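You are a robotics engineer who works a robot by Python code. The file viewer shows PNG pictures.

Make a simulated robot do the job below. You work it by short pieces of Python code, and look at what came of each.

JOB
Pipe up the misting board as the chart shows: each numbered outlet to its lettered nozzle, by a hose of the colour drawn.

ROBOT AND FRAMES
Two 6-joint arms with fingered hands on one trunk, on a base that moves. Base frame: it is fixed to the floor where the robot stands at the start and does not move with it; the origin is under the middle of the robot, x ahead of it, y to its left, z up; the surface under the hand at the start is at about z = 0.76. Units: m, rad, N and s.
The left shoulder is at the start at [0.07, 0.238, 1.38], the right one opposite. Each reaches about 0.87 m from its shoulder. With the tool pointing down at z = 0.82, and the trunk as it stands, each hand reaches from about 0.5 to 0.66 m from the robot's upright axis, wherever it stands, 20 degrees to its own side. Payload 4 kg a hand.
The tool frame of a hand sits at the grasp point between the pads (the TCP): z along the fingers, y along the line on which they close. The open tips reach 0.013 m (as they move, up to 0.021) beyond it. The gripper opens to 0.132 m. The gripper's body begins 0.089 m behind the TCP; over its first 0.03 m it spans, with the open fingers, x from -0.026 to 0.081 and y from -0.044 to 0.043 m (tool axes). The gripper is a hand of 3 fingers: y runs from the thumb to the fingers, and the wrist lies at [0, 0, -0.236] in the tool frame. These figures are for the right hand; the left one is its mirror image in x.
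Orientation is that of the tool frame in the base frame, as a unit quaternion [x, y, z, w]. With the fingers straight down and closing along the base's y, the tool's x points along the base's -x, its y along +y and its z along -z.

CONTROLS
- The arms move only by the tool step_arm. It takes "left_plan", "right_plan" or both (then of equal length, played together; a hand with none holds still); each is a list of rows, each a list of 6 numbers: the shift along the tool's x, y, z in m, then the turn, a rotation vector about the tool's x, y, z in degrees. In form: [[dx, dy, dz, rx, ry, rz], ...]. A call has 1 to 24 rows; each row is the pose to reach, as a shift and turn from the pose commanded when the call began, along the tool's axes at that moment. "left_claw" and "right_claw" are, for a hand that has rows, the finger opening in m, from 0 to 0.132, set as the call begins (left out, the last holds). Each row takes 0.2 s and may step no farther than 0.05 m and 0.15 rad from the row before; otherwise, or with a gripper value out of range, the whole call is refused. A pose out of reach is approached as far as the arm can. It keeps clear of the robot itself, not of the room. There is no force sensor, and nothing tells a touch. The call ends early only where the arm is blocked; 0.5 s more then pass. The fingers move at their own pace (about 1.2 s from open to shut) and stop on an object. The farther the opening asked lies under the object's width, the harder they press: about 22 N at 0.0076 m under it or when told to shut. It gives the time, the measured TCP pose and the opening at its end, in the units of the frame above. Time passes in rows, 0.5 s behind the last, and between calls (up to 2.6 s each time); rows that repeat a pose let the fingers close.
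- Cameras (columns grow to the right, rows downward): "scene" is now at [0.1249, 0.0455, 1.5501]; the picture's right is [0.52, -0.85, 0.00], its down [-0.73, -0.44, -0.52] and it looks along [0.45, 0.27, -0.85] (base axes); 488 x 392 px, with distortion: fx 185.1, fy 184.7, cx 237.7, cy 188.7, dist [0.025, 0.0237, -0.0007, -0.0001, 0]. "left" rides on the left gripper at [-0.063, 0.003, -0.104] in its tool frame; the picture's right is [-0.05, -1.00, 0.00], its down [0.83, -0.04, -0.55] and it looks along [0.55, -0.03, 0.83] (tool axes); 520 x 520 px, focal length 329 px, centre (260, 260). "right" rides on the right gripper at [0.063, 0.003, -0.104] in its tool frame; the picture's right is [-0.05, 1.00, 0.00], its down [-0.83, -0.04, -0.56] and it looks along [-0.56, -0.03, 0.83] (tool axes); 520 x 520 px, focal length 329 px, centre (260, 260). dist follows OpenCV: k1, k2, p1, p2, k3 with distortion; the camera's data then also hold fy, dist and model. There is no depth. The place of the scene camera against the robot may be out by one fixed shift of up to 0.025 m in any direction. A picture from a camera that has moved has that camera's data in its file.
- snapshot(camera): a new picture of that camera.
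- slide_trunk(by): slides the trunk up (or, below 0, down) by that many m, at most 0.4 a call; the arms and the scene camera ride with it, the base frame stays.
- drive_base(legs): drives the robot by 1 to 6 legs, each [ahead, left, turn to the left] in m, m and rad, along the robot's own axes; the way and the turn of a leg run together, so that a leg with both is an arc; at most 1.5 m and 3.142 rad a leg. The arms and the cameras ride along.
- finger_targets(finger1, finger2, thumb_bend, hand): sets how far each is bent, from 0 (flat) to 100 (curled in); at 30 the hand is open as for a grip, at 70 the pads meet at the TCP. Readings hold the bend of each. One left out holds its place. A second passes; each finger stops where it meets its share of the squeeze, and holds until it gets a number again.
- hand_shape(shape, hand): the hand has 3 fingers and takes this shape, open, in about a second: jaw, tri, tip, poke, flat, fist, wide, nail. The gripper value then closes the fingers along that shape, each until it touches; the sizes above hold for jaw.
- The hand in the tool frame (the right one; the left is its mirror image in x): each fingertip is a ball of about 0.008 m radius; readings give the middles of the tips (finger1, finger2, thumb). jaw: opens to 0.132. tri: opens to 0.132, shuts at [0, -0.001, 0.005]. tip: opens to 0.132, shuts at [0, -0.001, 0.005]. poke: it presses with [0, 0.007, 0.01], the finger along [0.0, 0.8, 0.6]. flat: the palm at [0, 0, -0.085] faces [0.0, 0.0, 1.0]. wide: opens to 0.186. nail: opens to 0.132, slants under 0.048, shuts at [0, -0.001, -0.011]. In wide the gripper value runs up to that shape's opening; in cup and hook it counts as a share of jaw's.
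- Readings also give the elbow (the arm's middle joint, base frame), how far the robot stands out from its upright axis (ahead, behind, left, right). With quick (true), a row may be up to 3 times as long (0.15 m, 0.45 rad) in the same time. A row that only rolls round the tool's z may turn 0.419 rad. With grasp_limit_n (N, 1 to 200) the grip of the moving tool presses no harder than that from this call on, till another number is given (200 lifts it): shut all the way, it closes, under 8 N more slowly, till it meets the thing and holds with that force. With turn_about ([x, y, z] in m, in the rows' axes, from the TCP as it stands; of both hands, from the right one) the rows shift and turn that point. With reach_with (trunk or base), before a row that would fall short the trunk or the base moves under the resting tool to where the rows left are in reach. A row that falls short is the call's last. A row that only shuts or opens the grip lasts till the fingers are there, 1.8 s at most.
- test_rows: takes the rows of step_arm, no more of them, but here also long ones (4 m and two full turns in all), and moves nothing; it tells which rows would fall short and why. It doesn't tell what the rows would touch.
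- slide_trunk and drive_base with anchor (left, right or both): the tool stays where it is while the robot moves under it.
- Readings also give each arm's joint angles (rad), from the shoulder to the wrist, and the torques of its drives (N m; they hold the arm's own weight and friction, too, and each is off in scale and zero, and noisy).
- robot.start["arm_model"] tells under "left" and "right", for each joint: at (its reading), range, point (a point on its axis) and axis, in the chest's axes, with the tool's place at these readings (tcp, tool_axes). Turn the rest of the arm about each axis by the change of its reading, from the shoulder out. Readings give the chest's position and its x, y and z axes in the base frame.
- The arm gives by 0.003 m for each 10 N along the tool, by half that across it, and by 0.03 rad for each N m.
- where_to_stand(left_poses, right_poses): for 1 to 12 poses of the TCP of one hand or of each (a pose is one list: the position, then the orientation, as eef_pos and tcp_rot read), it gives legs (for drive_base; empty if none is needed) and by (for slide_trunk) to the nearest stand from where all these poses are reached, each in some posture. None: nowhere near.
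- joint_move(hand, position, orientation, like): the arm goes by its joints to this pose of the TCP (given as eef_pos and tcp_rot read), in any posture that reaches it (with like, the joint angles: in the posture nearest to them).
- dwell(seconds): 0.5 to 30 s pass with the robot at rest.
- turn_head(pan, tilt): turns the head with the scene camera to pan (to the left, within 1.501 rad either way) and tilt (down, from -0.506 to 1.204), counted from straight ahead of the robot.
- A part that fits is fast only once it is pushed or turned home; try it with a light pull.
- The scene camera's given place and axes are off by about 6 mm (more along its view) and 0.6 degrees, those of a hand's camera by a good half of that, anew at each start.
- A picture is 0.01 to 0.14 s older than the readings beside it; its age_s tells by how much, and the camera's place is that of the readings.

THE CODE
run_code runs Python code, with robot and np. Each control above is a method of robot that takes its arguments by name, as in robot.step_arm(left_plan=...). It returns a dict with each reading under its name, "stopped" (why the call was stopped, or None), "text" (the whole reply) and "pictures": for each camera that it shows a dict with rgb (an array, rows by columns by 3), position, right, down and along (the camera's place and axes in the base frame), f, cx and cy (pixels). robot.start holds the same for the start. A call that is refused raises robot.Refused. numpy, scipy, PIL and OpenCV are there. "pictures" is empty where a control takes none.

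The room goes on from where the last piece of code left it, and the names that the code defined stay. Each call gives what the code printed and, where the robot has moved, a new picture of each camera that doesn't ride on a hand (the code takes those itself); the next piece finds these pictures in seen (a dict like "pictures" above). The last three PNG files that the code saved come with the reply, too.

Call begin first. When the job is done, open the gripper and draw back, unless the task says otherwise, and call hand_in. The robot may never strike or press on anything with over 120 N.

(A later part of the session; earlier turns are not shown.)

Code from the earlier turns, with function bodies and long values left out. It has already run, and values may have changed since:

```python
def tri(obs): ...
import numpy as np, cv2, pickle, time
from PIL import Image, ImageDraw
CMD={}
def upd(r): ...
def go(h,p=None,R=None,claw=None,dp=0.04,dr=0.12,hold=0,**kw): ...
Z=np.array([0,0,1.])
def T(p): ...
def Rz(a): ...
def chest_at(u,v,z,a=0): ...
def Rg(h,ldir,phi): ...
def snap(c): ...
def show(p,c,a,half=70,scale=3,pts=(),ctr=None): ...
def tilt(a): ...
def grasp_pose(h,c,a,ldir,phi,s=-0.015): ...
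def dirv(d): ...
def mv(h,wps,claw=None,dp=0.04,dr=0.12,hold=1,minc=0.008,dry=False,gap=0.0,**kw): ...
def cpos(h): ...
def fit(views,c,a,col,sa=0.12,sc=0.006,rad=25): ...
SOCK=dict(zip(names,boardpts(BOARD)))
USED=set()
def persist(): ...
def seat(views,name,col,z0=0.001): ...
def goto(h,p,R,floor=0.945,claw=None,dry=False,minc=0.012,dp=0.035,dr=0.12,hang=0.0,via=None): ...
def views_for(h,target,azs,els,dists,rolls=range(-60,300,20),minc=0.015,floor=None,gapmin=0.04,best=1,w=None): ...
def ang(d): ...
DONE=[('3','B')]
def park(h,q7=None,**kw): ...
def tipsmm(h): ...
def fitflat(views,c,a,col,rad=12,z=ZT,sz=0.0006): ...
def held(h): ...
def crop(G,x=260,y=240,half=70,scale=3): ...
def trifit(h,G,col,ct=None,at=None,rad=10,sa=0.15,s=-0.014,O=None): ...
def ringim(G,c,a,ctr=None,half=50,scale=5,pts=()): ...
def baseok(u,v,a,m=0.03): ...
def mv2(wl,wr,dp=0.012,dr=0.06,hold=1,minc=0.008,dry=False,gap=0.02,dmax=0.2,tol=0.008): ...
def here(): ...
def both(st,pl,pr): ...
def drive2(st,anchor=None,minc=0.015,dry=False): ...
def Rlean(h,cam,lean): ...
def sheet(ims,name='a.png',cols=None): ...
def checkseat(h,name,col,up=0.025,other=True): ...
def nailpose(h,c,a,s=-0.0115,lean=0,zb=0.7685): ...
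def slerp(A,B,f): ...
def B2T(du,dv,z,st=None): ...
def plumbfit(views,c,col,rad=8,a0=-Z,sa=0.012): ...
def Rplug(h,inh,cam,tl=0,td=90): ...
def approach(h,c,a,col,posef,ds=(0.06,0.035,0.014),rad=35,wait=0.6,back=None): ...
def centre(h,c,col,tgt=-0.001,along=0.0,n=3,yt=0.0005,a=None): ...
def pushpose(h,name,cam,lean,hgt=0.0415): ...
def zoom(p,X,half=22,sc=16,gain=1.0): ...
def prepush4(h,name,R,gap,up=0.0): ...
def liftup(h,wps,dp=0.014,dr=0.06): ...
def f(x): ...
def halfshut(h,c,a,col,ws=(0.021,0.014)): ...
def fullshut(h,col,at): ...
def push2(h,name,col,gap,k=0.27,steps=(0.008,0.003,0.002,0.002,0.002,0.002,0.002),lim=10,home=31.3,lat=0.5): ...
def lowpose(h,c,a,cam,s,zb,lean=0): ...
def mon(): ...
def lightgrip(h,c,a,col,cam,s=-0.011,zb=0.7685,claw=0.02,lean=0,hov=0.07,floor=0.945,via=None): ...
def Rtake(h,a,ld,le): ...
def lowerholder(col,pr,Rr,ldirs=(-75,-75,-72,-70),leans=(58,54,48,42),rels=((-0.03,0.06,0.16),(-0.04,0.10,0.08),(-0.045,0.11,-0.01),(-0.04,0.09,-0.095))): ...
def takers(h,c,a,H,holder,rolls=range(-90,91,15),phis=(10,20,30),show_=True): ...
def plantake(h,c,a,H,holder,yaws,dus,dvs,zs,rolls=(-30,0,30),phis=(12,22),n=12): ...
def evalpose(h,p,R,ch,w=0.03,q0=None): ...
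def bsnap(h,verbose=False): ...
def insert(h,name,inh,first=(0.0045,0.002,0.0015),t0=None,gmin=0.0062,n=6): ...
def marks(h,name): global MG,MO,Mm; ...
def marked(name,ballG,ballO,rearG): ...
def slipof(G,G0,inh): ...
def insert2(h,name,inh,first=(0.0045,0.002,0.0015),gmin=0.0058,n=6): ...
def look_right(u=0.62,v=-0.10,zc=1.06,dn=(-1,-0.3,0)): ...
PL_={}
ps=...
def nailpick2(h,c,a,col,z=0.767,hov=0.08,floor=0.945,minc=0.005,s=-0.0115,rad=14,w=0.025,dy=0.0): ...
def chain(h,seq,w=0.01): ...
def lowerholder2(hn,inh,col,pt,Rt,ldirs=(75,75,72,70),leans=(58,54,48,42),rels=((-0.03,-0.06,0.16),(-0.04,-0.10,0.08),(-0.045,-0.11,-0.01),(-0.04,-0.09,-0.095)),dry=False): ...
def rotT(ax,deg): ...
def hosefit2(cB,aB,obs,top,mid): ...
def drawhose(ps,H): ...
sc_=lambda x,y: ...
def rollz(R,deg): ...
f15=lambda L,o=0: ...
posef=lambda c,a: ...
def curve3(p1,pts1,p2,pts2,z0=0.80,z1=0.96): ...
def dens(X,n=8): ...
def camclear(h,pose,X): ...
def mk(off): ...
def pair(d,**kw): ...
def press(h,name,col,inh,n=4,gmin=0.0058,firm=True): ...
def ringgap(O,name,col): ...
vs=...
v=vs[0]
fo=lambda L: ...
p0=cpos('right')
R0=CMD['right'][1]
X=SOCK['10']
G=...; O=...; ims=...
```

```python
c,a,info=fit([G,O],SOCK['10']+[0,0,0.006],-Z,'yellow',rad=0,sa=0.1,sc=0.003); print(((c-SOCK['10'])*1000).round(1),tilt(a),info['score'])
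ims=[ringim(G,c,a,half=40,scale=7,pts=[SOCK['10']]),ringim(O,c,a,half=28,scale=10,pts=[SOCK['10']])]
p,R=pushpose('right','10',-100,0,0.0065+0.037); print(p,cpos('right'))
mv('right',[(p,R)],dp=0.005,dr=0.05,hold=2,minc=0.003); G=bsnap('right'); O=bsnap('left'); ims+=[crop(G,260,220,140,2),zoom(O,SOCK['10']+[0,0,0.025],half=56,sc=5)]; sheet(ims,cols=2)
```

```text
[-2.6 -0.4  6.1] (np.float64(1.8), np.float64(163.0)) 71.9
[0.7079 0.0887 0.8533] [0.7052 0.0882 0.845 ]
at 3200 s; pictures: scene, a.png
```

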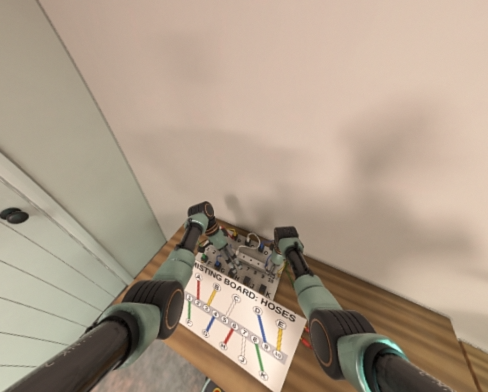

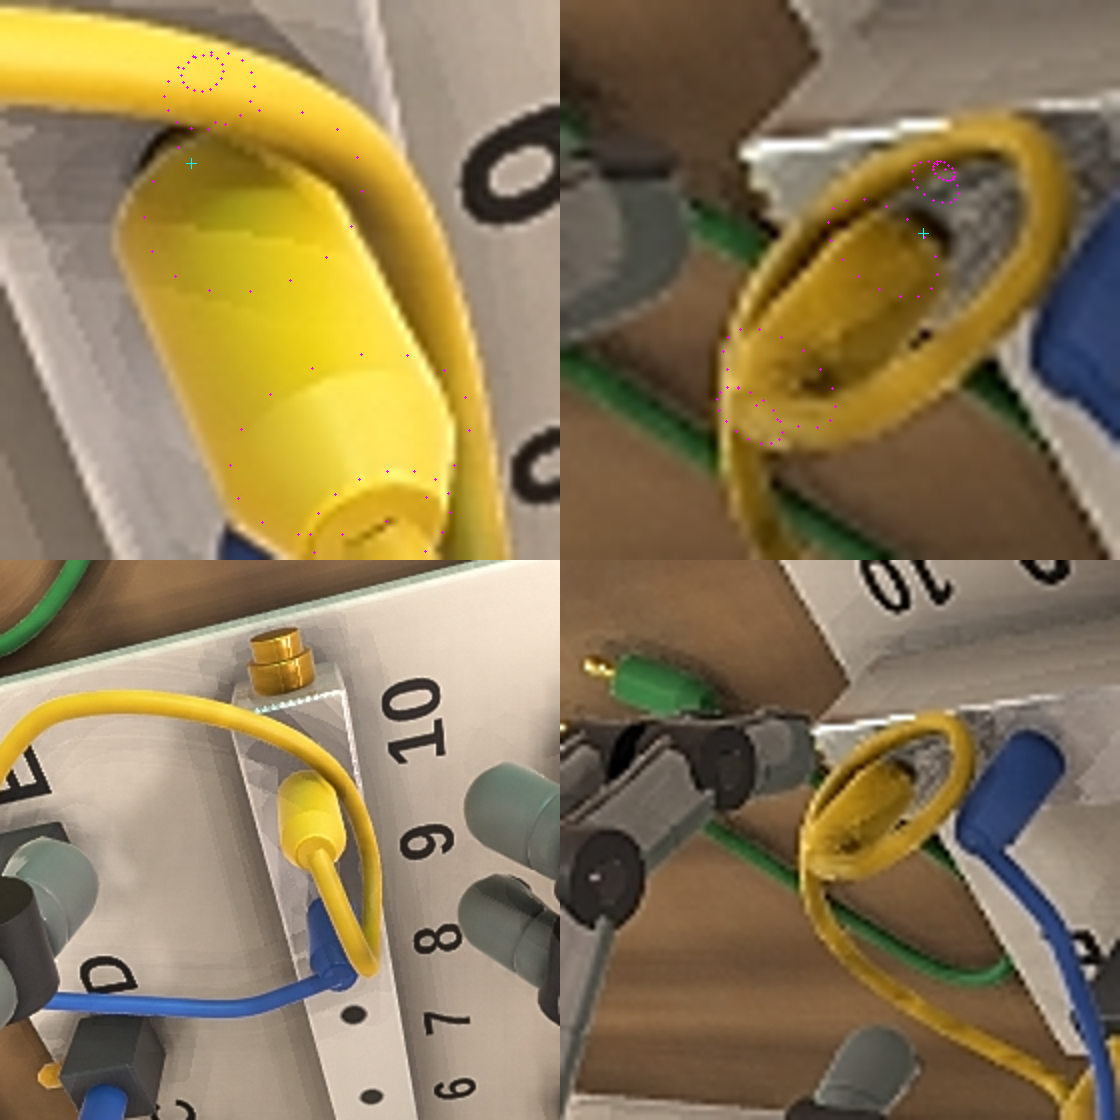

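```python
prepush4('right','10',Rlean('right',-100,0),0.006); G=bsnap('right'); O=bsnap('left'); sheet([crop(G,260,220,140,2),zoom(O,SOCK['10']+[0,0,0.025],half=40,sc=7)]); print((T(G['tool'][0])-SOCK['10'])*1000)
```

```text
tips [[12.2, 7.2, 5.1], [-11.9, 9.7, 4.4], [-0.3, -8.0, 4.6]]
[ 3.8432 -1.0805 45.0746]
at 3205 s; pictures: scene, a.png
```

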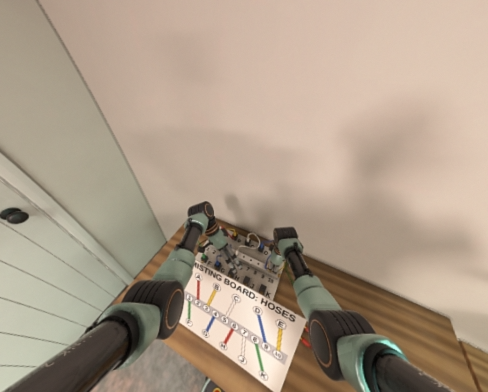

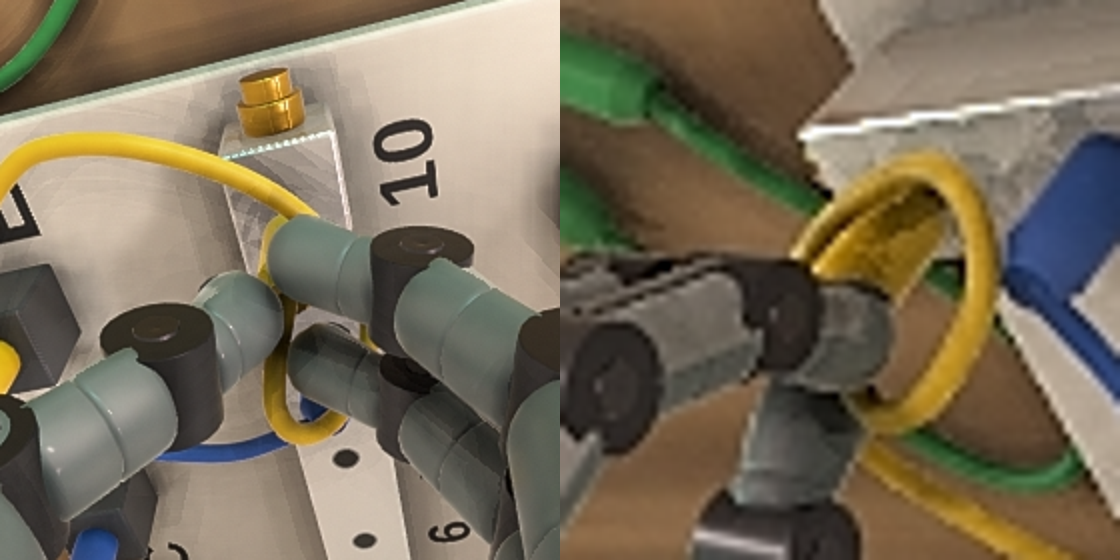

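```python
ims=push2('right','10','yellow',0.006,k=0.3,steps=(0.008,0.003,0.002,0.002,0.002,0.002,0.002,0.002)); im,G,O=checkseat('right','10','yellow',up=0.0); sheet(ims+[i.resize((384,384)) for i in im],cols=4)
```

```text
tool [-0.7  0.5 38.6] defl [0.  1.1 1.5] dtq 3.2 [ 6.  8. -8.] gap -5.0 [18]
 tool [ 0.1 -0.2 36.8] defl [1.2 1.2 2.8] dtq 4.3 [ 6.  9. -7.] gap -2.4 [15]
 tool [-0.2  0.  36.3] defl [1.4 1.7 4.2] dtq 6.5 [ 6.  9. -7.] gap -3.6 [15]
 tool [-0.  -0.  35.2] defl [2.  2.  5.1] dtq 7.4 [ 6.  9. -7.] gap -2.7 [14]
 tool [-0.8 -0.3 32.3] defl [1.7 2.1 4.3] dtq 7.1 [ 6.  6. -8.] gap 0.4 [10]
 tool [-0.5 -0.3 31.1] defl [2.1 2.3 5.1] dtq 6.9 [ 6.  6. -8.] gap -0.3 [9]
seat right [-0.1  0.1 -0.4] [41]
seat left [0.  0.  5.7] [12]
at 3213 s; pictures: scene, a.png
```

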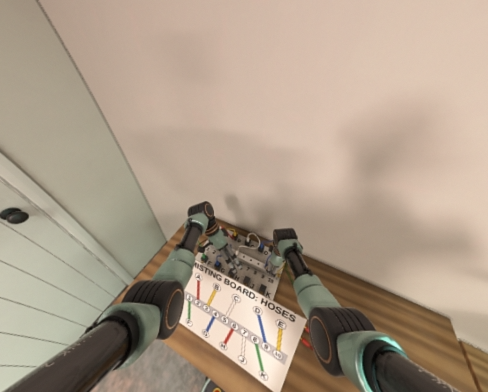

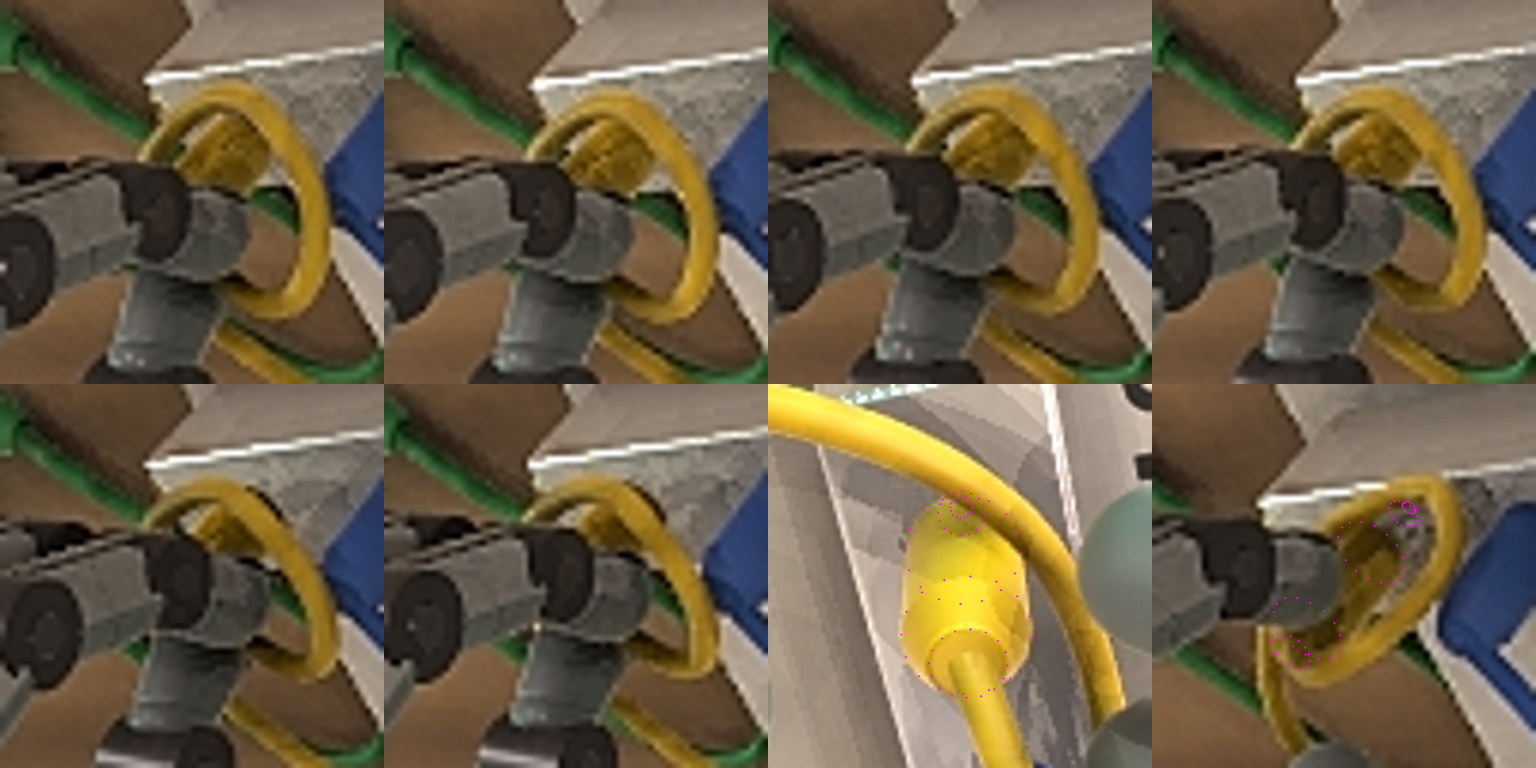

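```python
USED.add('10'); DONE.append(('10','E')); persist()
go('right',claw=0.055,hold=1); mv('right',[(cpos('right')+[0,-0.008,0.04],None),(cpos('right')+[0,-0.04,0.11],None)],dp=0.012,minc=0.003)
O=bsnap('left'); ims=[ringim(O,SOCK['10'],-Z,half=31,scale=8)]
vs=views_for('right',SOCK['10']+[0.03,0,0.015],[-90,-100,-110,-80],[15,22],[0.22,0.27],floor=None,best=3,rolls=range(-180,180,20),w=0.1)
for v in vs: print({k:(round(float(v[k]),3)) for k in('az','el','d','roll','clear','gap')},v['p'])
v=vs[0]; goto('right',v['p'],v['R'],claw=0.10,floor=0.9); go('right',hold=2); G=bsnap('right'); print(G['holes'])
for nm in ('10','E'): ims.append(zoom(G,SOCK[nm]+[0,0,0.015],half=41,sc=6))
sheet(ims+[Image.fromarray(G['rgb'])],cols=2)
```

```text
right err 0.0000 margin 0.09 clear 0.067 chart armgap 0.114 q [ 0.24 -0.14  0.    1.45 -0.14 -1.69 -2.5 ]
Traceback (most recent call last):
  File "code635", line 2, in <module>
    go('right',claw=0.055,hold=1); mv('right',[(cpos('right')+[0,-0.008,0.04],None),(cpos('right')+[0,-0.04,0.11],None)],dp=0.012,minc=0.003)
                                   ~~^^^^^^^^^^^^^^^^^^^^^^^^^^^^^^^^^^^^^^^^^^^^^^^^^^^^^^^^^^^^^^^^^^^^^^^^^^^^^^^^^^^^^^^^^^^^^^^^^^^^^^^^
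Stop: plan refused
at 3214 s; pictures: scene
```

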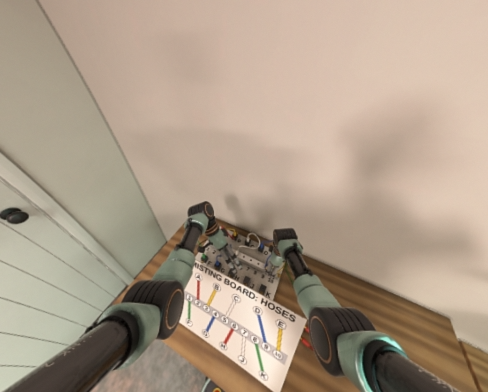

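```python
mv('right',[(cpos('right')+[0,-0.008,0.04],Rg('right',80,8)),(cpos('right')+[0,-0.05,0.11],Rg('right',80,20))],dp=0.012,minc=0.003)
O=bsnap('left'); ims=[ringim(O,SOCK['10'],-Z,half=31,scale=8)]
vs=views_for('right',SOCK['10']+[0.03,0,0.015],[-90,-100,-110,-80],[15,22],[0.22,0.27],floor=None,best=3,rolls=range(-180,180,20),w=0.1)
for v in vs: print({k:(round(float(v[k]),3)) for k in('az','el','d','roll','clear','gap')},v['p'])
v=vs[0]; goto('right',v['p'],v['R'],claw=0.10,floor=0.9); go('right',hold=2); G=bsnap('right'); print(G['holes'])
for nm in ('10','E'): ims.append(zoom(G,SOCK[nm]+[0,0,0.015],half=41,sc=6))
sheet(ims+[Image.fromarray(G['rgb'])],cols=2)
```

```text
{'az': -90.0, 'el': 15.0, 'd': 0.22, 'roll': 160.0, 'clear': 0.079, 'gap': 0.26} [ 0.7368 -0.0066  0.84  ]
{'az': -110.0, 'el': 15.0, 'd': 0.22, 'roll': -160.0, 'clear': 0.098, 'gap': 0.204} [ 0.6996 -0.0004  0.8395]
{'az': -80.0, 'el': 15.0, 'd': 0.22, 'roll': 160.0, 'clear': 0.061, 'gap': 0.272} [ 0.7534 -0.0047  0.84  ]
[]
at 3232 s; pictures: scene, a.png
```

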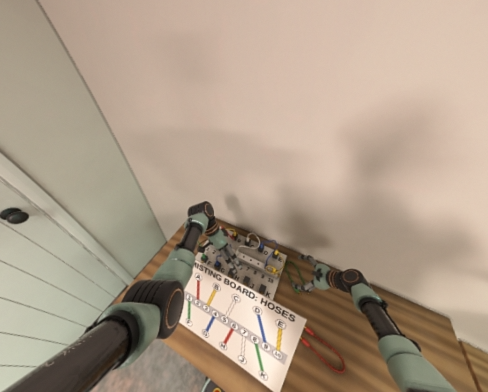

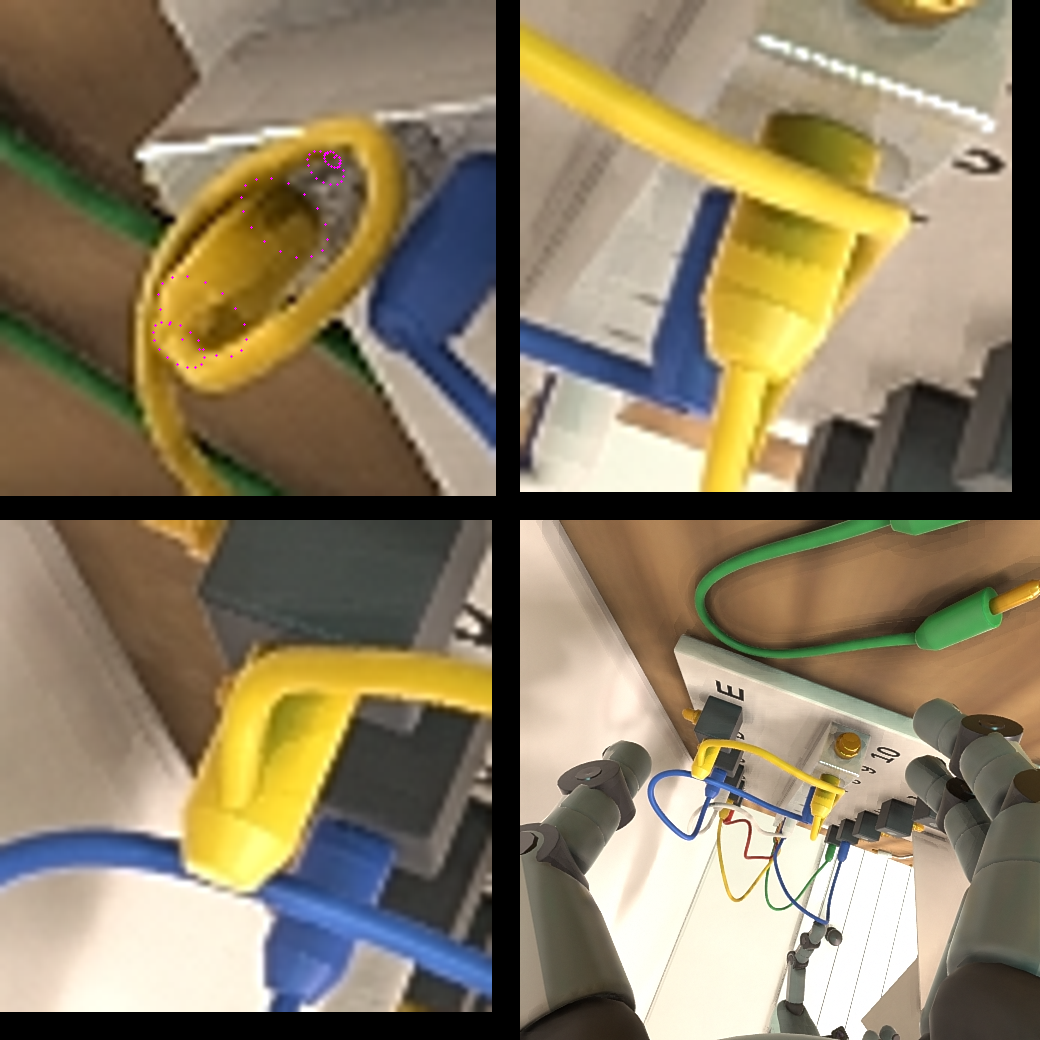

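```python
mv('right',[(cpos('right')+[-0.01,-0.04,0.12],None)],dp=0.025,hold=0); park('left'); go('right',claw=0.02,hold=0,grasp_limit_n=20); park('right',q7=0.3)
c,a=PL_['R1']
ps=[lowpose('right',c,a,78,-0.011,0.7685,0),lowpose('right',c+[0.095,-0.07,0],dirv(66),66,-0.011,0.7685,0),nailpose('right',c+[0.095,-0.07,0],dirv(62))]
for an in (0,12,25):
  for u in (0.06,0.10,0.14):
    for v in (0.10,0.03,-0.04):
      ch=chest_at(u,v,1.44,np.radians(an)); rs=[evalpose('right',*p,ch) for p in ps]
      if all(r is not None and r[1]>0.15 and r[2]>0.012 for r in rs): print((u,v,1.44,an),baseok(u,v,an),[(float(round(r[1],2)),float(round(r[2],3)),float(r[0][6].round(2))) for r in rs])
```

```text
right err 0.0251 margin 0.00 clear 0.081 wall armgap 0.243 q [-0.18  0.5   0.    1.61  1.17 -0.96  3.  ]
Traceback (most recent call last):
  File "code637", line 1, in <module>
    mv('right',[(cpos('right')+[-0.01,-0.04,0.12],None)],dp=0.025,hold=0); park('left'); go('right',claw=0.02,hold=0,grasp_limit_n=20); park('right',q7=0.3)
    ~~^^^^^^^^^^^^^^^^^^^^^^^^^^^^^^^^^^^^^^^^^^^^^^^^^^^^^^^^^^^^^^^^^^^
Stop: plan refused
at 3232 s; pictures: none, as the robot has not moved
```

```python
park('left'); park('right',q7=0.3); go('right',claw=0.02,hold=0,grasp_limit_n=20)
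c,a=PL_['R1']
ps=[lowpose('right',c,a,78,-0.011,0.7685,0),lowpose('right',c+[0.095,-0.07,0],dirv(66),66,-0.011,0.7685,0),nailpose('right',c+[0.095,-0.07,0],dirv(62))]
for an in (0,12,25):
  for u in (0.06,0.10,0.14):
    for v in (0.10,0.03,-0.04):
      ch=chest_at(u,v,1.44,np.radians(an)); rs=[evalpose('right',*p,ch) for p in ps]
      if all(r is not None and r[1]>0.15 and r[2]>0.012 for r in rs): print((u,v,1.44,an),baseok(u,v,an),[(float(round(r[1],2)),float(round(r[2],3)),float(r[0][6].round(2))) for r in rs])
```

```text
(0.1, 0.1, 1.44, 12) True [(0.37, 0.018, 0.38), (0.48, 0.098, 0.41), (0.27, 0.095, -2.69)]
(0.1, 0.03, 1.44, 12) True [(0.23, 0.017, 0.43), (0.42, 0.11, 0.52), (0.3, 0.096, -2.57)]
(0.14, 0.1, 1.44, 12) True [(0.37, 0.018, 0.39), (0.51, 0.101, 0.47), (0.38, 0.096, -2.62)]
(0.14, 0.03, 1.44, 12) True [(0.2, 0.017, 0.43), (0.38, 0.11, 0.55), (0.38, 0.096, -2.53)]
(0.06, 0.1, 1.44, 25) True [(0.61, 0.016, 0.52), (0.49, 0.104, 0.45), (0.3, 0.096, -2.69)]
(0.06, 0.03, 1.44, 25) True [(0.46, 0.015, 0.57), (0.56, 0.112, 0.57), (0.4, 0.096, -2.54)]
(0.06, -0.04, 1.44, 25) True [(0.32, 0.015, 0.62), (0.51, 0.112, 0.66), (0.35, 0.096, -2.44)]
(0.1, 0.1, 1.44, 25) True [(0.6, 0.015, 0.57), (0.73, 0.112, 0.55), (0.45, 0.096, -2.55)]
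(0.1, 0.03, 1.44, 25) True [(0.44, 0.015, 0.6), (0.61, 0.112, 0.65), (0.55, 0.096, -2.45)]
(0.1, -0.04, 1.44, 25) True [(0.29, 0.015, 0.64), (0.48, 0.112, 0.72), (0.47, 0.096, -2.37)]
(0.14, 0.1, 1.44, 25) True [(0.59, 0.015, 0.62), (0.75, 0.112, 0.64), (0.54, 0.096, -2.47)]
(0.14, 0.03, 1.44, 25) True [(0.42, 0.015, 0.63), (0.61, 0.112, 0.71), (0.59, 0.096, -2.38)]
(0.14, -0.04, 1.44, 25) True [(0.25, 0.014, 0.65), (0.47, 0.112, 0.77), (0.46, 0.096, -2.32)]
at 3248 s; pictures: scene
```

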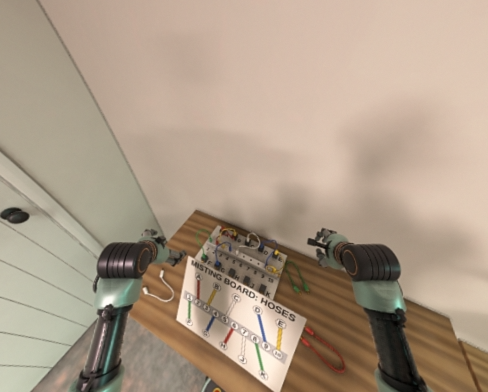

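```python
drive2((0.11,0.03,1.445,14))
c,a=PL_['R1']; g,R=lowpose('right',c,a,78,-0.011,0.7685,0); goto('right',g+[0.02,-0.03,0.12],R); go('right',hold=2); G=bsnap('right'); c,a,info=fitflat([G],c,a,'red',rad=20,z=0.767); print(c,ang(a),info['score'])
c,a,ims=lightgrip('right',c,a,'red',ang(a),s=-0.011,claw=0.02,hov=0.06)
if held('right')>0.02:
    p=cpos('right'); R=CMD['right'][1]
    mv('right',[(p+[0,0,0.003],None),(p+[0.03,-0.045,0.003],Rz(-4)@R),(p+[0.105,-0.075,0.003],Rz(-14)@R),(p+[0.105,-0.075,0.0005],Rz(-14)@R)],dp=0.010,dr=0.08,hold=0,minc=0.004); print(tipsmm('right')); G0=snap('right')
    go('right',claw=0.028,hold=1,grasp_limit_n=20); mv('right',[(cpos('right')+[0,0,0.03],None),(cpos('right')+[-0.01,0.0,0.13],None)],dp=0.02,hold=2,minc=0.004); G=snap('right')
    c1,a1,info=fitflat([G],c+[0.105,-0.075,0],Rz(-14)@a,'red',rad=25,z=0.767); print(c1,ang(a1),info['score']); sheet([Image.fromarray(G0['rgb']),Image.fromarray(G['rgb']),show(G,c1,a1,65,4)])
else: sheet(ims)
```

```text
at [ 0.111  0.027  1.446 14.152]
[ 0.5736 -0.0873  0.767 ] 76.7796865375823 64.3
[ 0.5732 -0.0868  0.767 ] 77 85.6
[ 0.5743 -0.0873  0.767 ] 77 85.5
[[11.8, 11.9, 5.4], [-11.8, 11.5, 5.9], [-0.6, -13.6, 3.8]]
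[[11.8, 11.9, 5.4], [-11.8, 11.5, 5.9], [-0.6, -13.6, 3.8]]
[ 0.6818 -0.1655  0.767 ] 53.62694167012542 58.6
at 3269 s; pictures: scene, a.png
```

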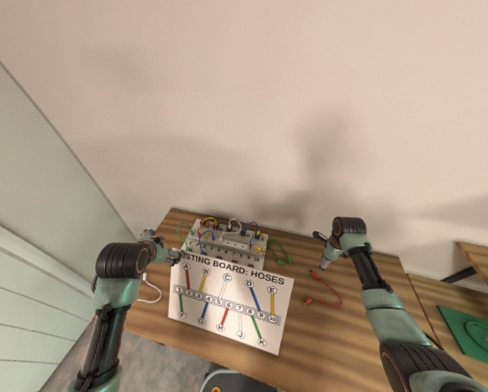

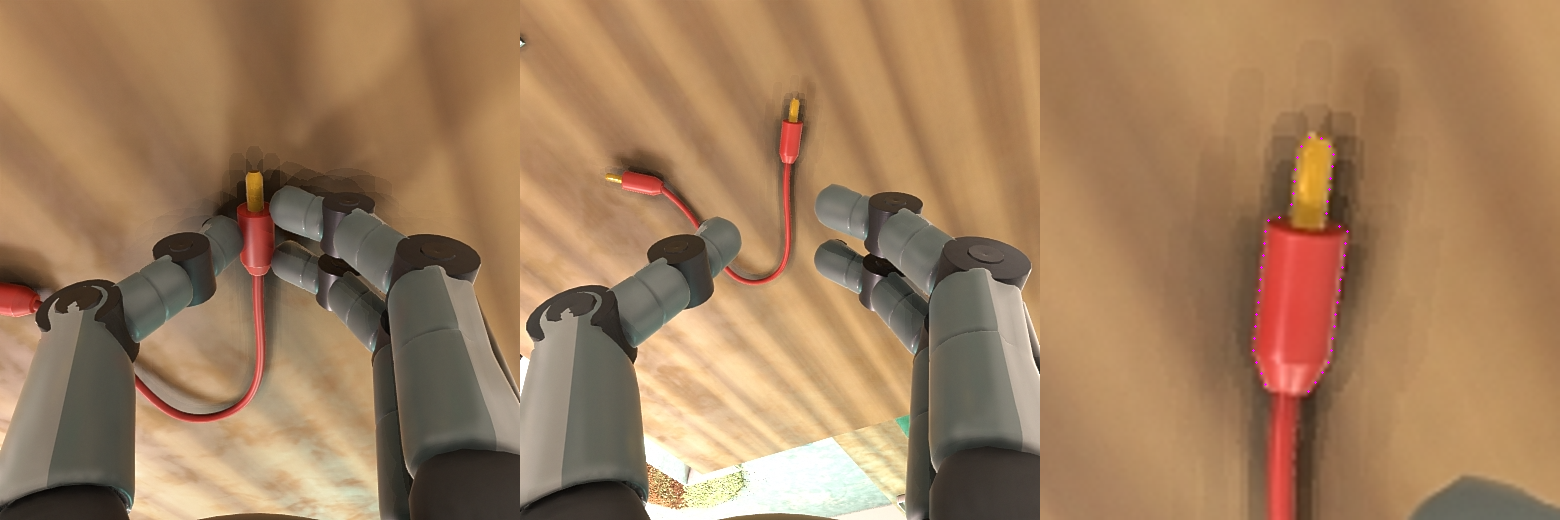

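```python
c,a,ims=nailpick2('right',c1,a1,'red',w=0.025); sheet(ims); print(held('right'),cpos('right'))
s0=tuple(here()); s1=(0.11,0.0,1.485,8); s2=(0.063,-0.04,1.485,0)
LIFT=[(np.array([0.674,-0.175,0.83]),Rg('right',56,26)),(np.array([0.662,-0.18,0.90]),Rg('right',58,46)),(np.array([0.655,-0.17,0.99]),Rg('right',60,62)),(np.array([0.67,-0.12,1.12]),Rg('right',62,72)),(np.array([0.72,-0.02,1.275]),Rg('right',66,75))]
chain('right',[(s0,LIFT[0]),(s0,LIFT[1]),(s0,LIFT[2]),(s1,LIFT[2]),(s1,LIFT[3]),(s2,LIFT[3]),(s2,LIFT[4])])
```

```text
plug [ 0.6825 -0.1642  0.767 ] 53.6 79.0
ball z 0.7681
[[12.1, 11.6, -11.9], [-12.4, 10.5, -10.1], [0.2, -15.7, -12.1]]
[[12.1, 11.6, -11.9], [-12.4, 10.5, -10.1], [0.2, -15.7, -12.1]]
0.027299999999999998 [ 0.6769 -0.1735  0.7775]
[ 0.111  0.027  1.445 14.152] True [ 0.674 -0.175  0.83 ] err 0.000 marg 0.41 table 0.12 [ 0.09  0.36  0.    1.19  0.77 -1.04 -2.59]
[ 0.111  0.027  1.445 14.152] True [ 0.662 -0.18   0.9  ] err 0.000 marg 0.18 table 0.15 [-0.11  0.56  0.    1.39  1.36 -0.88 -2.82]
[ 0.111  0.027  1.445 14.152] True [ 0.655 -0.17   0.99 ] err 0.008 marg 0.00 chart 0.144 [-0.26  0.72  0.    1.55  1.87 -0.78 -3.  ]
[0.11  0.    1.485 8.   ] True [ 0.655 -0.17   0.99 ] err 0.016 marg 0.00 chart 0.144 [-0.04  0.43  0.    1.38  1.56 -0.96 -3.  ]
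[0.11  0.    1.485 8.   ] True [ 0.67 -0.12  1.12] err 0.000 marg 0.18 chart 0.152 [-0.03  0.46  0.    1.68  1.59 -0.96 -2.82]
[ 0.063 -0.04   1.485  0.   ] True [ 0.67 -0.12  1.12] err 0.000 marg 0.13 chart 0.152 [ 0.28  0.1   0.    1.4   1.27 -1.16 -2.87]
[ 0.063 -0.04   1.485  0.   ] True [ 0.72  -0.02   1.275] err 0.000 marg 0.19 wall 0.12 [ 0.57 -0.13  0.    1.42  1.02 -1.3  -2.6 ]
at 3289 s; pictures: scene, a.png
```

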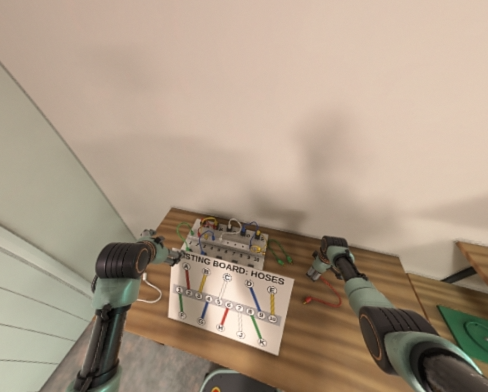

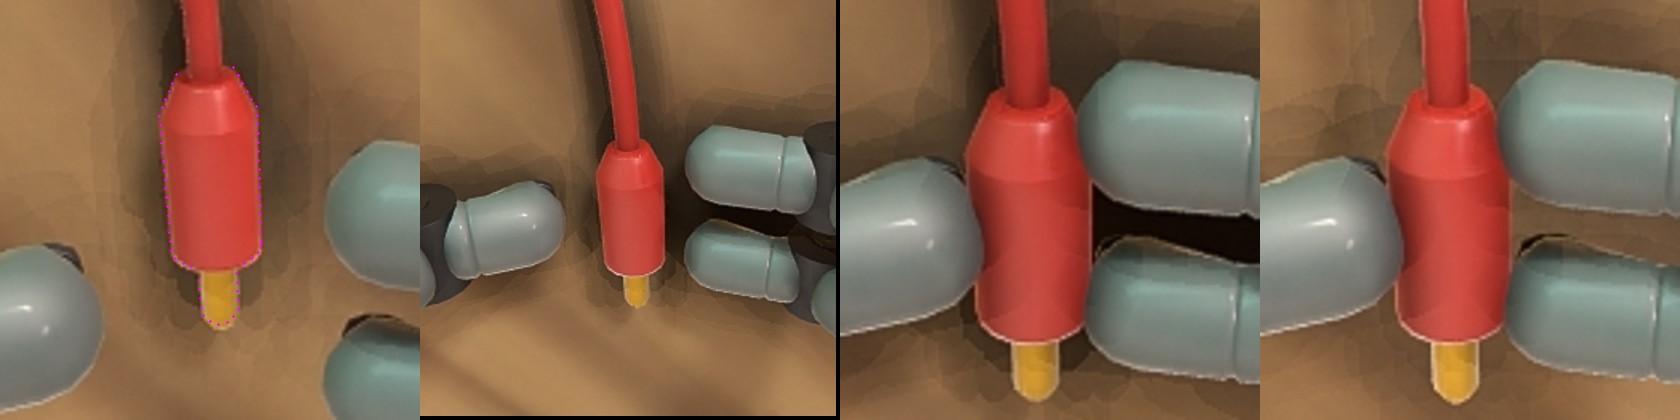

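```python
LIFT=[(np.array([0.674,-0.175,0.83]),Rg('right',54,25)),(np.array([0.668,-0.17,0.91]),Rg('right',52,42)),(np.array([0.672,-0.15,1.01]),Rg('right',52,54)),(np.array([0.68,-0.11,1.14]),Rg('right',58,66)),(np.array([0.715,-0.03,1.275]),Rg('right',68,72))]
s1=(0.10,0.0,1.485,8); s2=(0.063,-0.06,1.485,0)
chain('right',[(s0,LIFT[0]),(s0,LIFT[1]),(s0,LIFT[2]),(s0,LIFT[3]),(s1,LIFT[3]),(s2,LIFT[3]),(s2,LIFT[4])])
ims=liftup('right',LIFT[:4]); drive2(s2,anchor='right'); ph,Rh=LIFT[4]; ims+=liftup('right',[(ph,Rh)])
LD,LE=-75,35; posef=lambda c,a:grasp_pose('left',c,-Z,LD,LE,-0.014); back=-dirv(LD)+[0,0,0.1]
g,R=posef(ph+[-0.03,0.0,-0.24],-Z); goto('left',g+0.11*back,R,claw=0.034); go('left',hold=2); upd(robot.dwell(seconds=2.0)); GL=snap('left'); P=snap('scene'); print(tipsmm('right')); sheet(ims,'b.png'); sheet([Image.fromarray(GL['rgb']).resize((780,780)),crop(P,240,205,39,10)])
```

```text
[ 0.111  0.027  1.445 14.152] True [ 0.674 -0.175  0.83 ] err 0.000 marg 0.47 table 0.122 [ 0.09  0.35  0.    1.21  0.73 -1.05 -2.53]
[ 0.111  0.027  1.445 14.152] True [ 0.668 -0.17   0.91 ] err 0.000 marg 0.48 chart 0.154 [-0.13  0.53  0.    1.51  1.12 -0.88 -2.52]
[ 0.111  0.027  1.445 14.152] True [ 0.672 -0.15   1.01 ] err 0.000 marg 0.56 chart 0.13 [-0.24  0.7   0.    1.76  1.35 -0.73 -2.44]
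[ 0.111  0.027  1.445 14.152] True [ 0.68 -0.11  1.14] err 0.000 marg 0.56 chart 0.165 [-0.22  0.92  0.    1.95  1.65 -0.63 -2.44]
[0.1   0.    1.485 8.   ] True [ 0.68 -0.11  1.14] err 0.000 marg 0.47 chart 0.165 [ 0.03  0.42  0.    1.78  1.31 -1.   -2.53]
[ 0.063 -0.06   1.485  0.   ] True [ 0.68 -0.11  1.14] err 0.000 marg 0.24 chart 0.165 [ 0.29 -0.02  0.    1.52  0.97 -1.19 -2.66]
[ 0.063 -0.06   1.485  0.   ] True [ 0.715 -0.03   1.275] err 0.000 marg 0.17 wall 0.123 [ 0.59 -0.15  0.    1.41  0.96 -1.36 -2.58]
[ 0.674 -0.175  0.83 ] [[12.1, 11.6, -11.9], [-12.4, 10.5, -10.1], [0.2, -15.7, -12.1]]
[ 0.668 -0.17   0.91 ] [[12.1, 11.6, -11.9], [-12.4, 10.5, -10.1], [0.2, -15.7, -12.1]]
[ 0.672 -0.15   1.01 ] [[12.1, 11.6, -11.9], [-12.4, 10.5, -10.1], [0.2, -15.7, -12.1]]
[ 0.68 -0.11  1.14] [[12.1, 11.6, -11.9], [-12.4, 10.5, -10.1], [0.2, -15.7, -12.1]]
at [ 0.059 -0.061  1.483  0.   ]
[ 0.715 -0.03   1.275] [[12.5, 11.8, -10.5], [-12.3, 10.0, -10.6], [0.2, -15.7, -12.1]]
[[12.2, 12.2, -11.1], [-12.3, 10.0, -10.6], [-0.1, -15.2, -12.0]]
at 3315 s; pictures: scene, b.png, a.png
```

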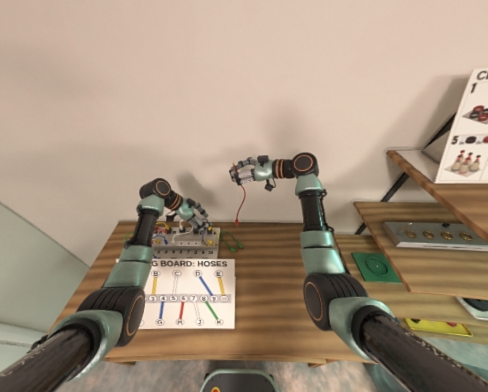

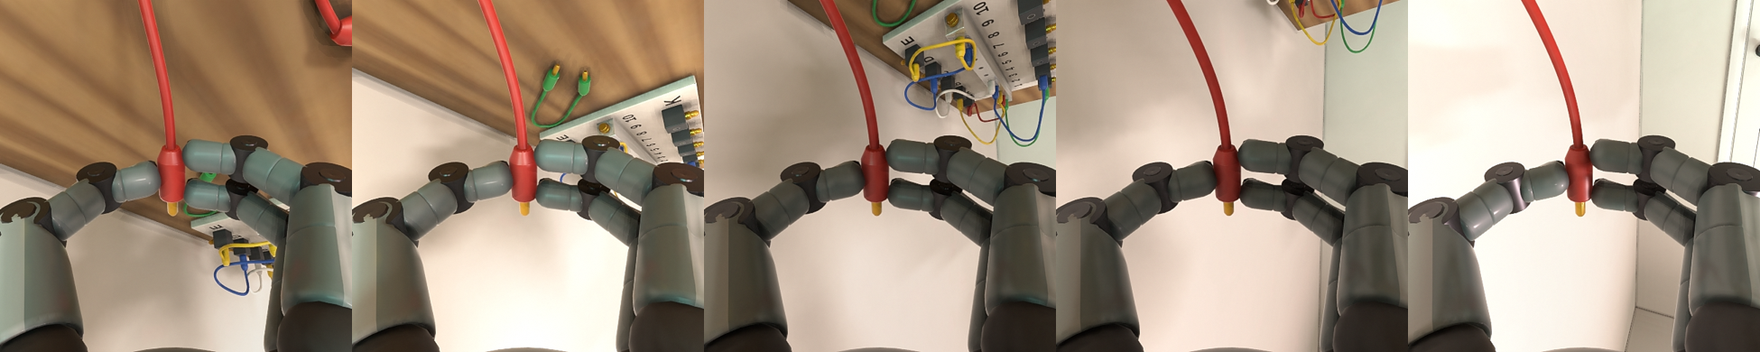

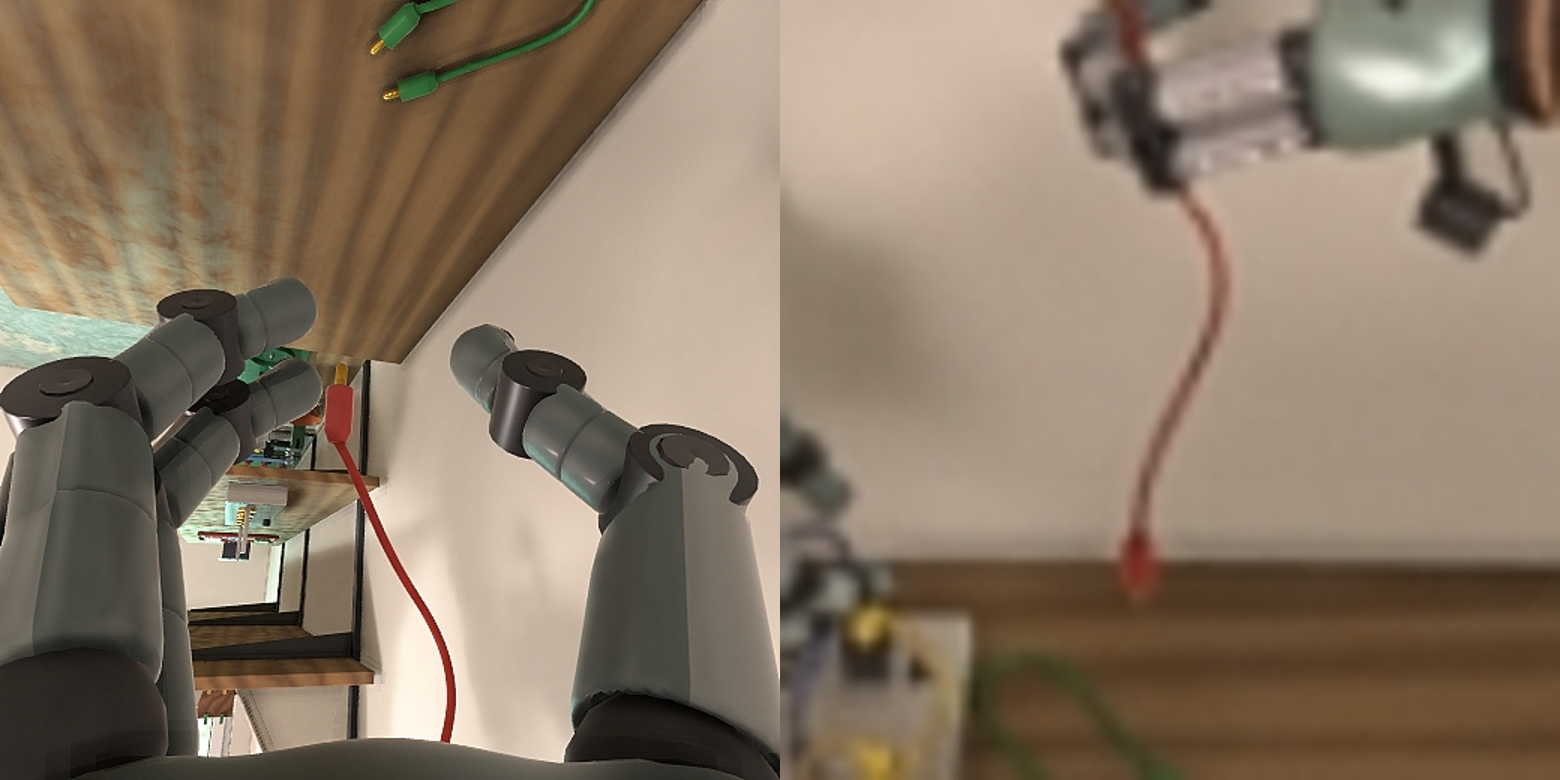

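```python
X=tri([(GL,225.7,274.2),(P,236.2,222.0)])[0]; c,a,info=plumbfit([GL],T(X)+[0,0,-0.012],'red',rad=6); print(c,info['score'],c-ph)
dd=np.array([0.0,0.006,0]); both(tuple(np.round(here(),3).tolist()),posef(c+dd,-Z),(ph+dd,Rh)); PLUMB=True
g,R=posef(c+dd,-Z); mv2([(g+0.085*back,R)],[(ph+dd,Rh)],dp=0.005,hold=2,dmax=0.4); ph=ph+dd; upd(robot.dwell(seconds=2.0))
c,a,views,ims=approach('left',c+dd,-Z,'red',posef,back=back,ds=(0.055,0.028,0.010),rad=35)
c,a,O,ok=centre('left',c,'red',n=4,along=0.001,tgt=-0.0008); ims+=[show(O,c,a,65,3)]
if ok: ims+=halfshut('left',c,a,'red')
print(tipsmm('right')); sheet(ims+[Image.fromarray(O['rgb']).resize((390,390))],cols=4)
```

```text
[ 0.6718 -0.045   1.0239] 44.8 [-0.0432 -0.015  -0.2511]
(0.059, -0.06, 1.483, 0.0) True L ([0.57, -0.17, 0.0, 1.09, 0.44, -1.46, -2.81], 0.15, 0.098, 'chart') R ([0.61, -0.16, 0.0, 1.39, 0.95, -1.35, -2.59], 0.17, 0.123, 'wall') gap 0.072 d 0.237
d 0.055 [ 0.6726 -0.0365  1.0232] [ 0.  0. -1.] 55.6 in tool [38.8 -0.9 35.2] [-0.57 -0.    0.82]
d 0.028 [ 0.6731 -0.0331  1.0247] [ 0.  0. -1.] 61.1 in tool [18.8 -0.7 14.7] [-0.57 -0.    0.82]
d 0.01 [ 0.6722 -0.0343  1.0242] [-0.  0. -1.] 66.2 in tool [ 8.9 -0.1  6.7] [-0.57 -0.    0.82]
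[ 0.6728 -0.0362  1.0231] off [10.  -0.   8.8] across 13.3 along 1.5 [-0.57 -0.    0.82] 62.5
[ 0.6724 -0.0343  1.0243] off [-2.   0.4 -0.8] across -2.1 along 0.4 [-0.57 -0.    0.82] 76.6
[ 0.6728 -0.0347  1.0246] off [-1.6  1.1  0.6] across -0.9 along 1.4 [-0.57 -0.    0.82] 81.7
0.021 [[-11.5, 16.7, 4.7], [12.0, 17.0, 5.7], [0.0, -18.3, 4.1]] across -0.1 along 1.8 y 0.7 [-0.6 -0.   0.8] 71.4
0.014 [[-12.2, 11.5, 4.5], [12.1, 13.2, 5.1], [0.3, -12.9, 2.2]] across 7.0 along 6.3 y -0.7 [-0.5  -0.02  0.87] 36.4
[[12.4, 11.0, -9.9], [-12.0, 10.5, -11.0], [0.0, -15.9, -13.3]]
at 3332 s; pictures: scene, a.png
```

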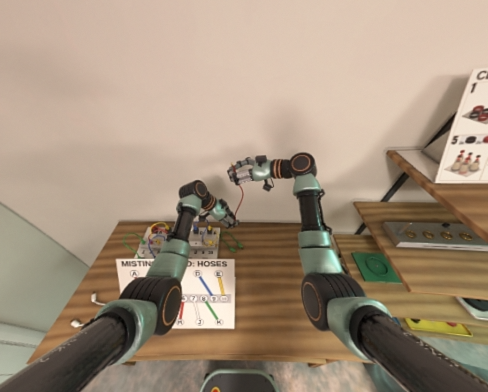

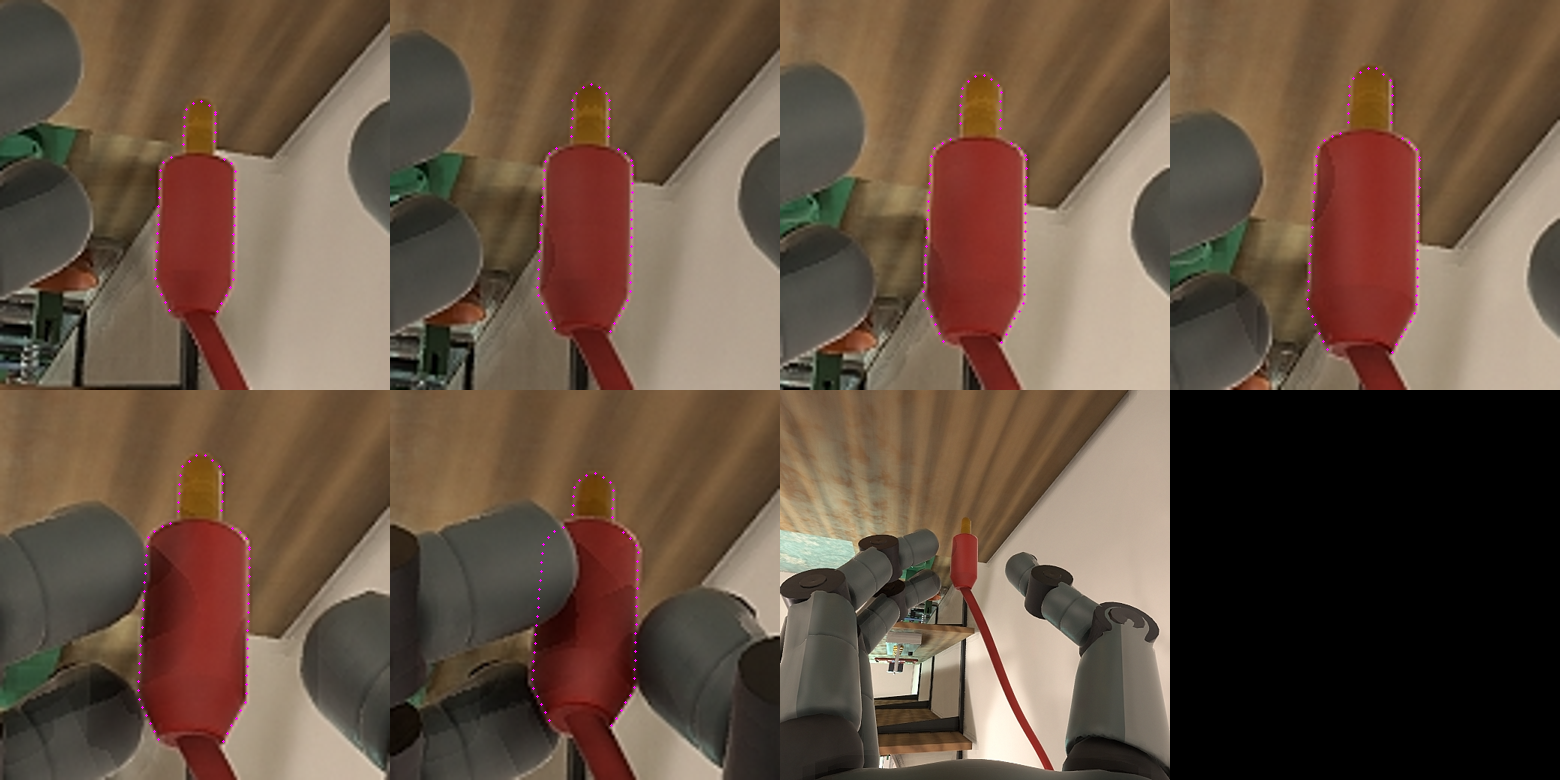

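```python
inhL,ims=fullshut('left','red',[-0.4,-0.03,1]); sheet(ims); print(inhL,held('left'))
pl=B2T(0.625,0.105,1.20); Rl=Rplug('left',inhL,112,0,-140); pr=B2T(0.69,0.01,1.20); Rr=Rg('right',52,74)
l0,r0=cpos('left'),cpos('right'); Rl0=CMD['left'][1]
wl=[(l0+(pl-l0)*[0.6,0.6,0.35],slerp(Rl0,Rl,0.5)),(pl,Rl)]; wr=[(r0+(pr-r0)*[0.8,0.8,0.3],slerp(Rh,Rr,0.6)),(pr,Rr)]
mv2(wl,wr,dry=True,dmax=0.25)
```

```text
0.0105 [[-11.9, 12.3, 3.4], [12.1, 13.2, 5.1], [0.3, -12.9, 2.2]] 0.0111
0.0055 [[-12.0, 9.0, 4.1], [12.1, 12.4, 4.5], [0.2, -9.6, 2.8]] 0.0072
{'n': [37], 'med': 0.53, 'score': 25.7, 's': -0.0165, 'ct': array([-4.7,  1.5, 20.3]), 'at': array([-0.288, -0.053,  0.956])}
(array([-0.0047,  0.0015,  0.0203]), array([-0.2882, -0.0534,  0.9561])) 0.022
left err 0.0024 margin 0.00 clear 0.106 chart q [ 0.82 -0.15  0.    1.29  0.2  -2.01 -2.56]
right err 0.0000 margin 0.13 clear 0.106 wall q [ 0.45 -0.16  0.    1.39  0.89 -1.02 -2.62]
gap 0.061 max dist 0.224 rows 15
at 3335 s; pictures: scene, a.png
```

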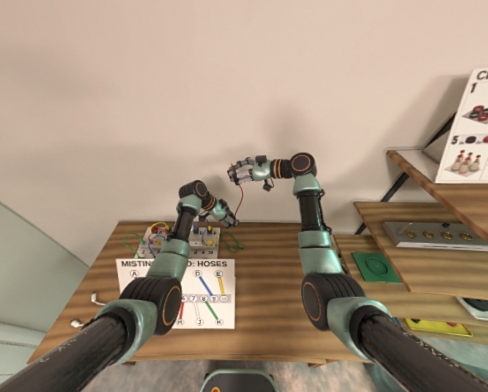

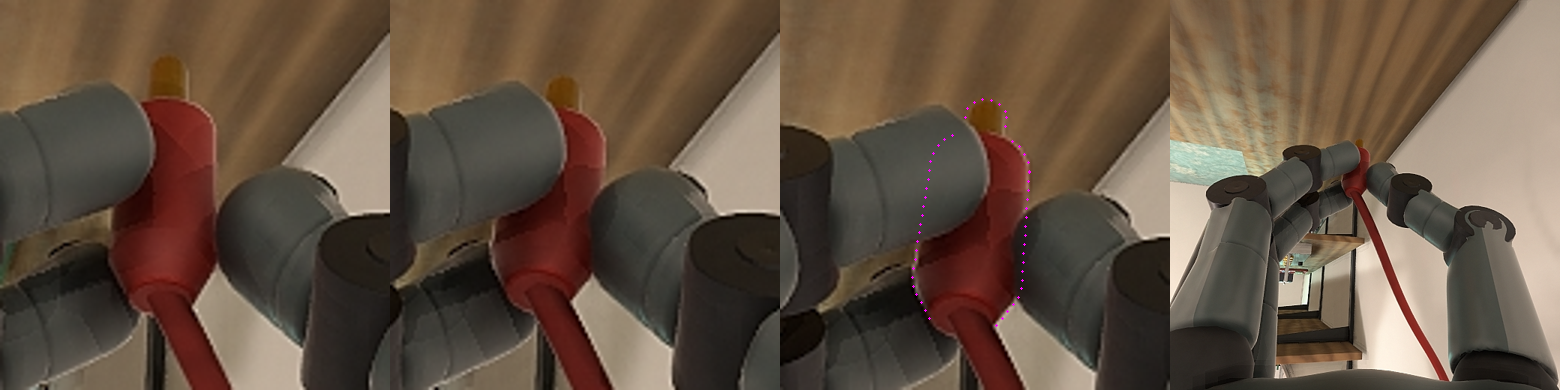

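```python
pl=B2T(0.64,0.11,1.165); Rl=Rplug('left',inhL,110,10,180); pr=B2T(0.695,0.01,1.165); Rr=Rg('right',54,72)
wl=[(l0+(pl-l0)*[0.6,0.6,0.35],slerp(Rl0,Rl,0.5)),(pl,Rl)]; wr=[(r0+(pr-r0)*[0.8,0.8,0.3],slerp(Rh,Rr,0.6)),(pr,Rr)]
if mv2(wl,wr,dry=True,dmax=0.25):
    ims=[]
    for a_,b_ in zip(wl,wr):
        mv2([a_],[b_],dp=0.008,dr=0.05,hold=1,dmax=0.25); GL=snap('left'); info=trifit('left',GL,'red',*inhL,rad=0)[2]; print(info,held('left'),held('right'))
        ims+=[Image.fromarray(GL['rgb']),Image.fromarray(snap('right')['rgb']),crop(snap('scene'),230,200,40,6.5)]
    sheet(ims,cols=3)
```

```text
left err 0.0000 margin 0.15 clear 0.106 chart q [ 0.7  -0.15  0.    1.38  0.17 -1.83 -2.68]
right err 0.0000 margin 0.15 clear 0.099 wall q [ 0.48 -0.14  0.    1.25  0.95 -1.01 -2.72]
gap 0.068 max dist 0.224 rows 14
{'n': [39], 'med': 0.36, 'score': 28.0, 's': -0.0169, 'ct': array([-3.7,  2.1, 21. ]), 'at': array([-0.224, -0.023,  0.974])} 0.024 0.0274
{'n': [42], 'med': 0.24, 'score': 31.2, 's': -0.0163, 'ct': array([-4.4,  2. , 20.3]), 'at': array([-0.272, -0.031,  0.962])} 0.024 0.0275
at 3340 s; pictures: scene, a.png
```

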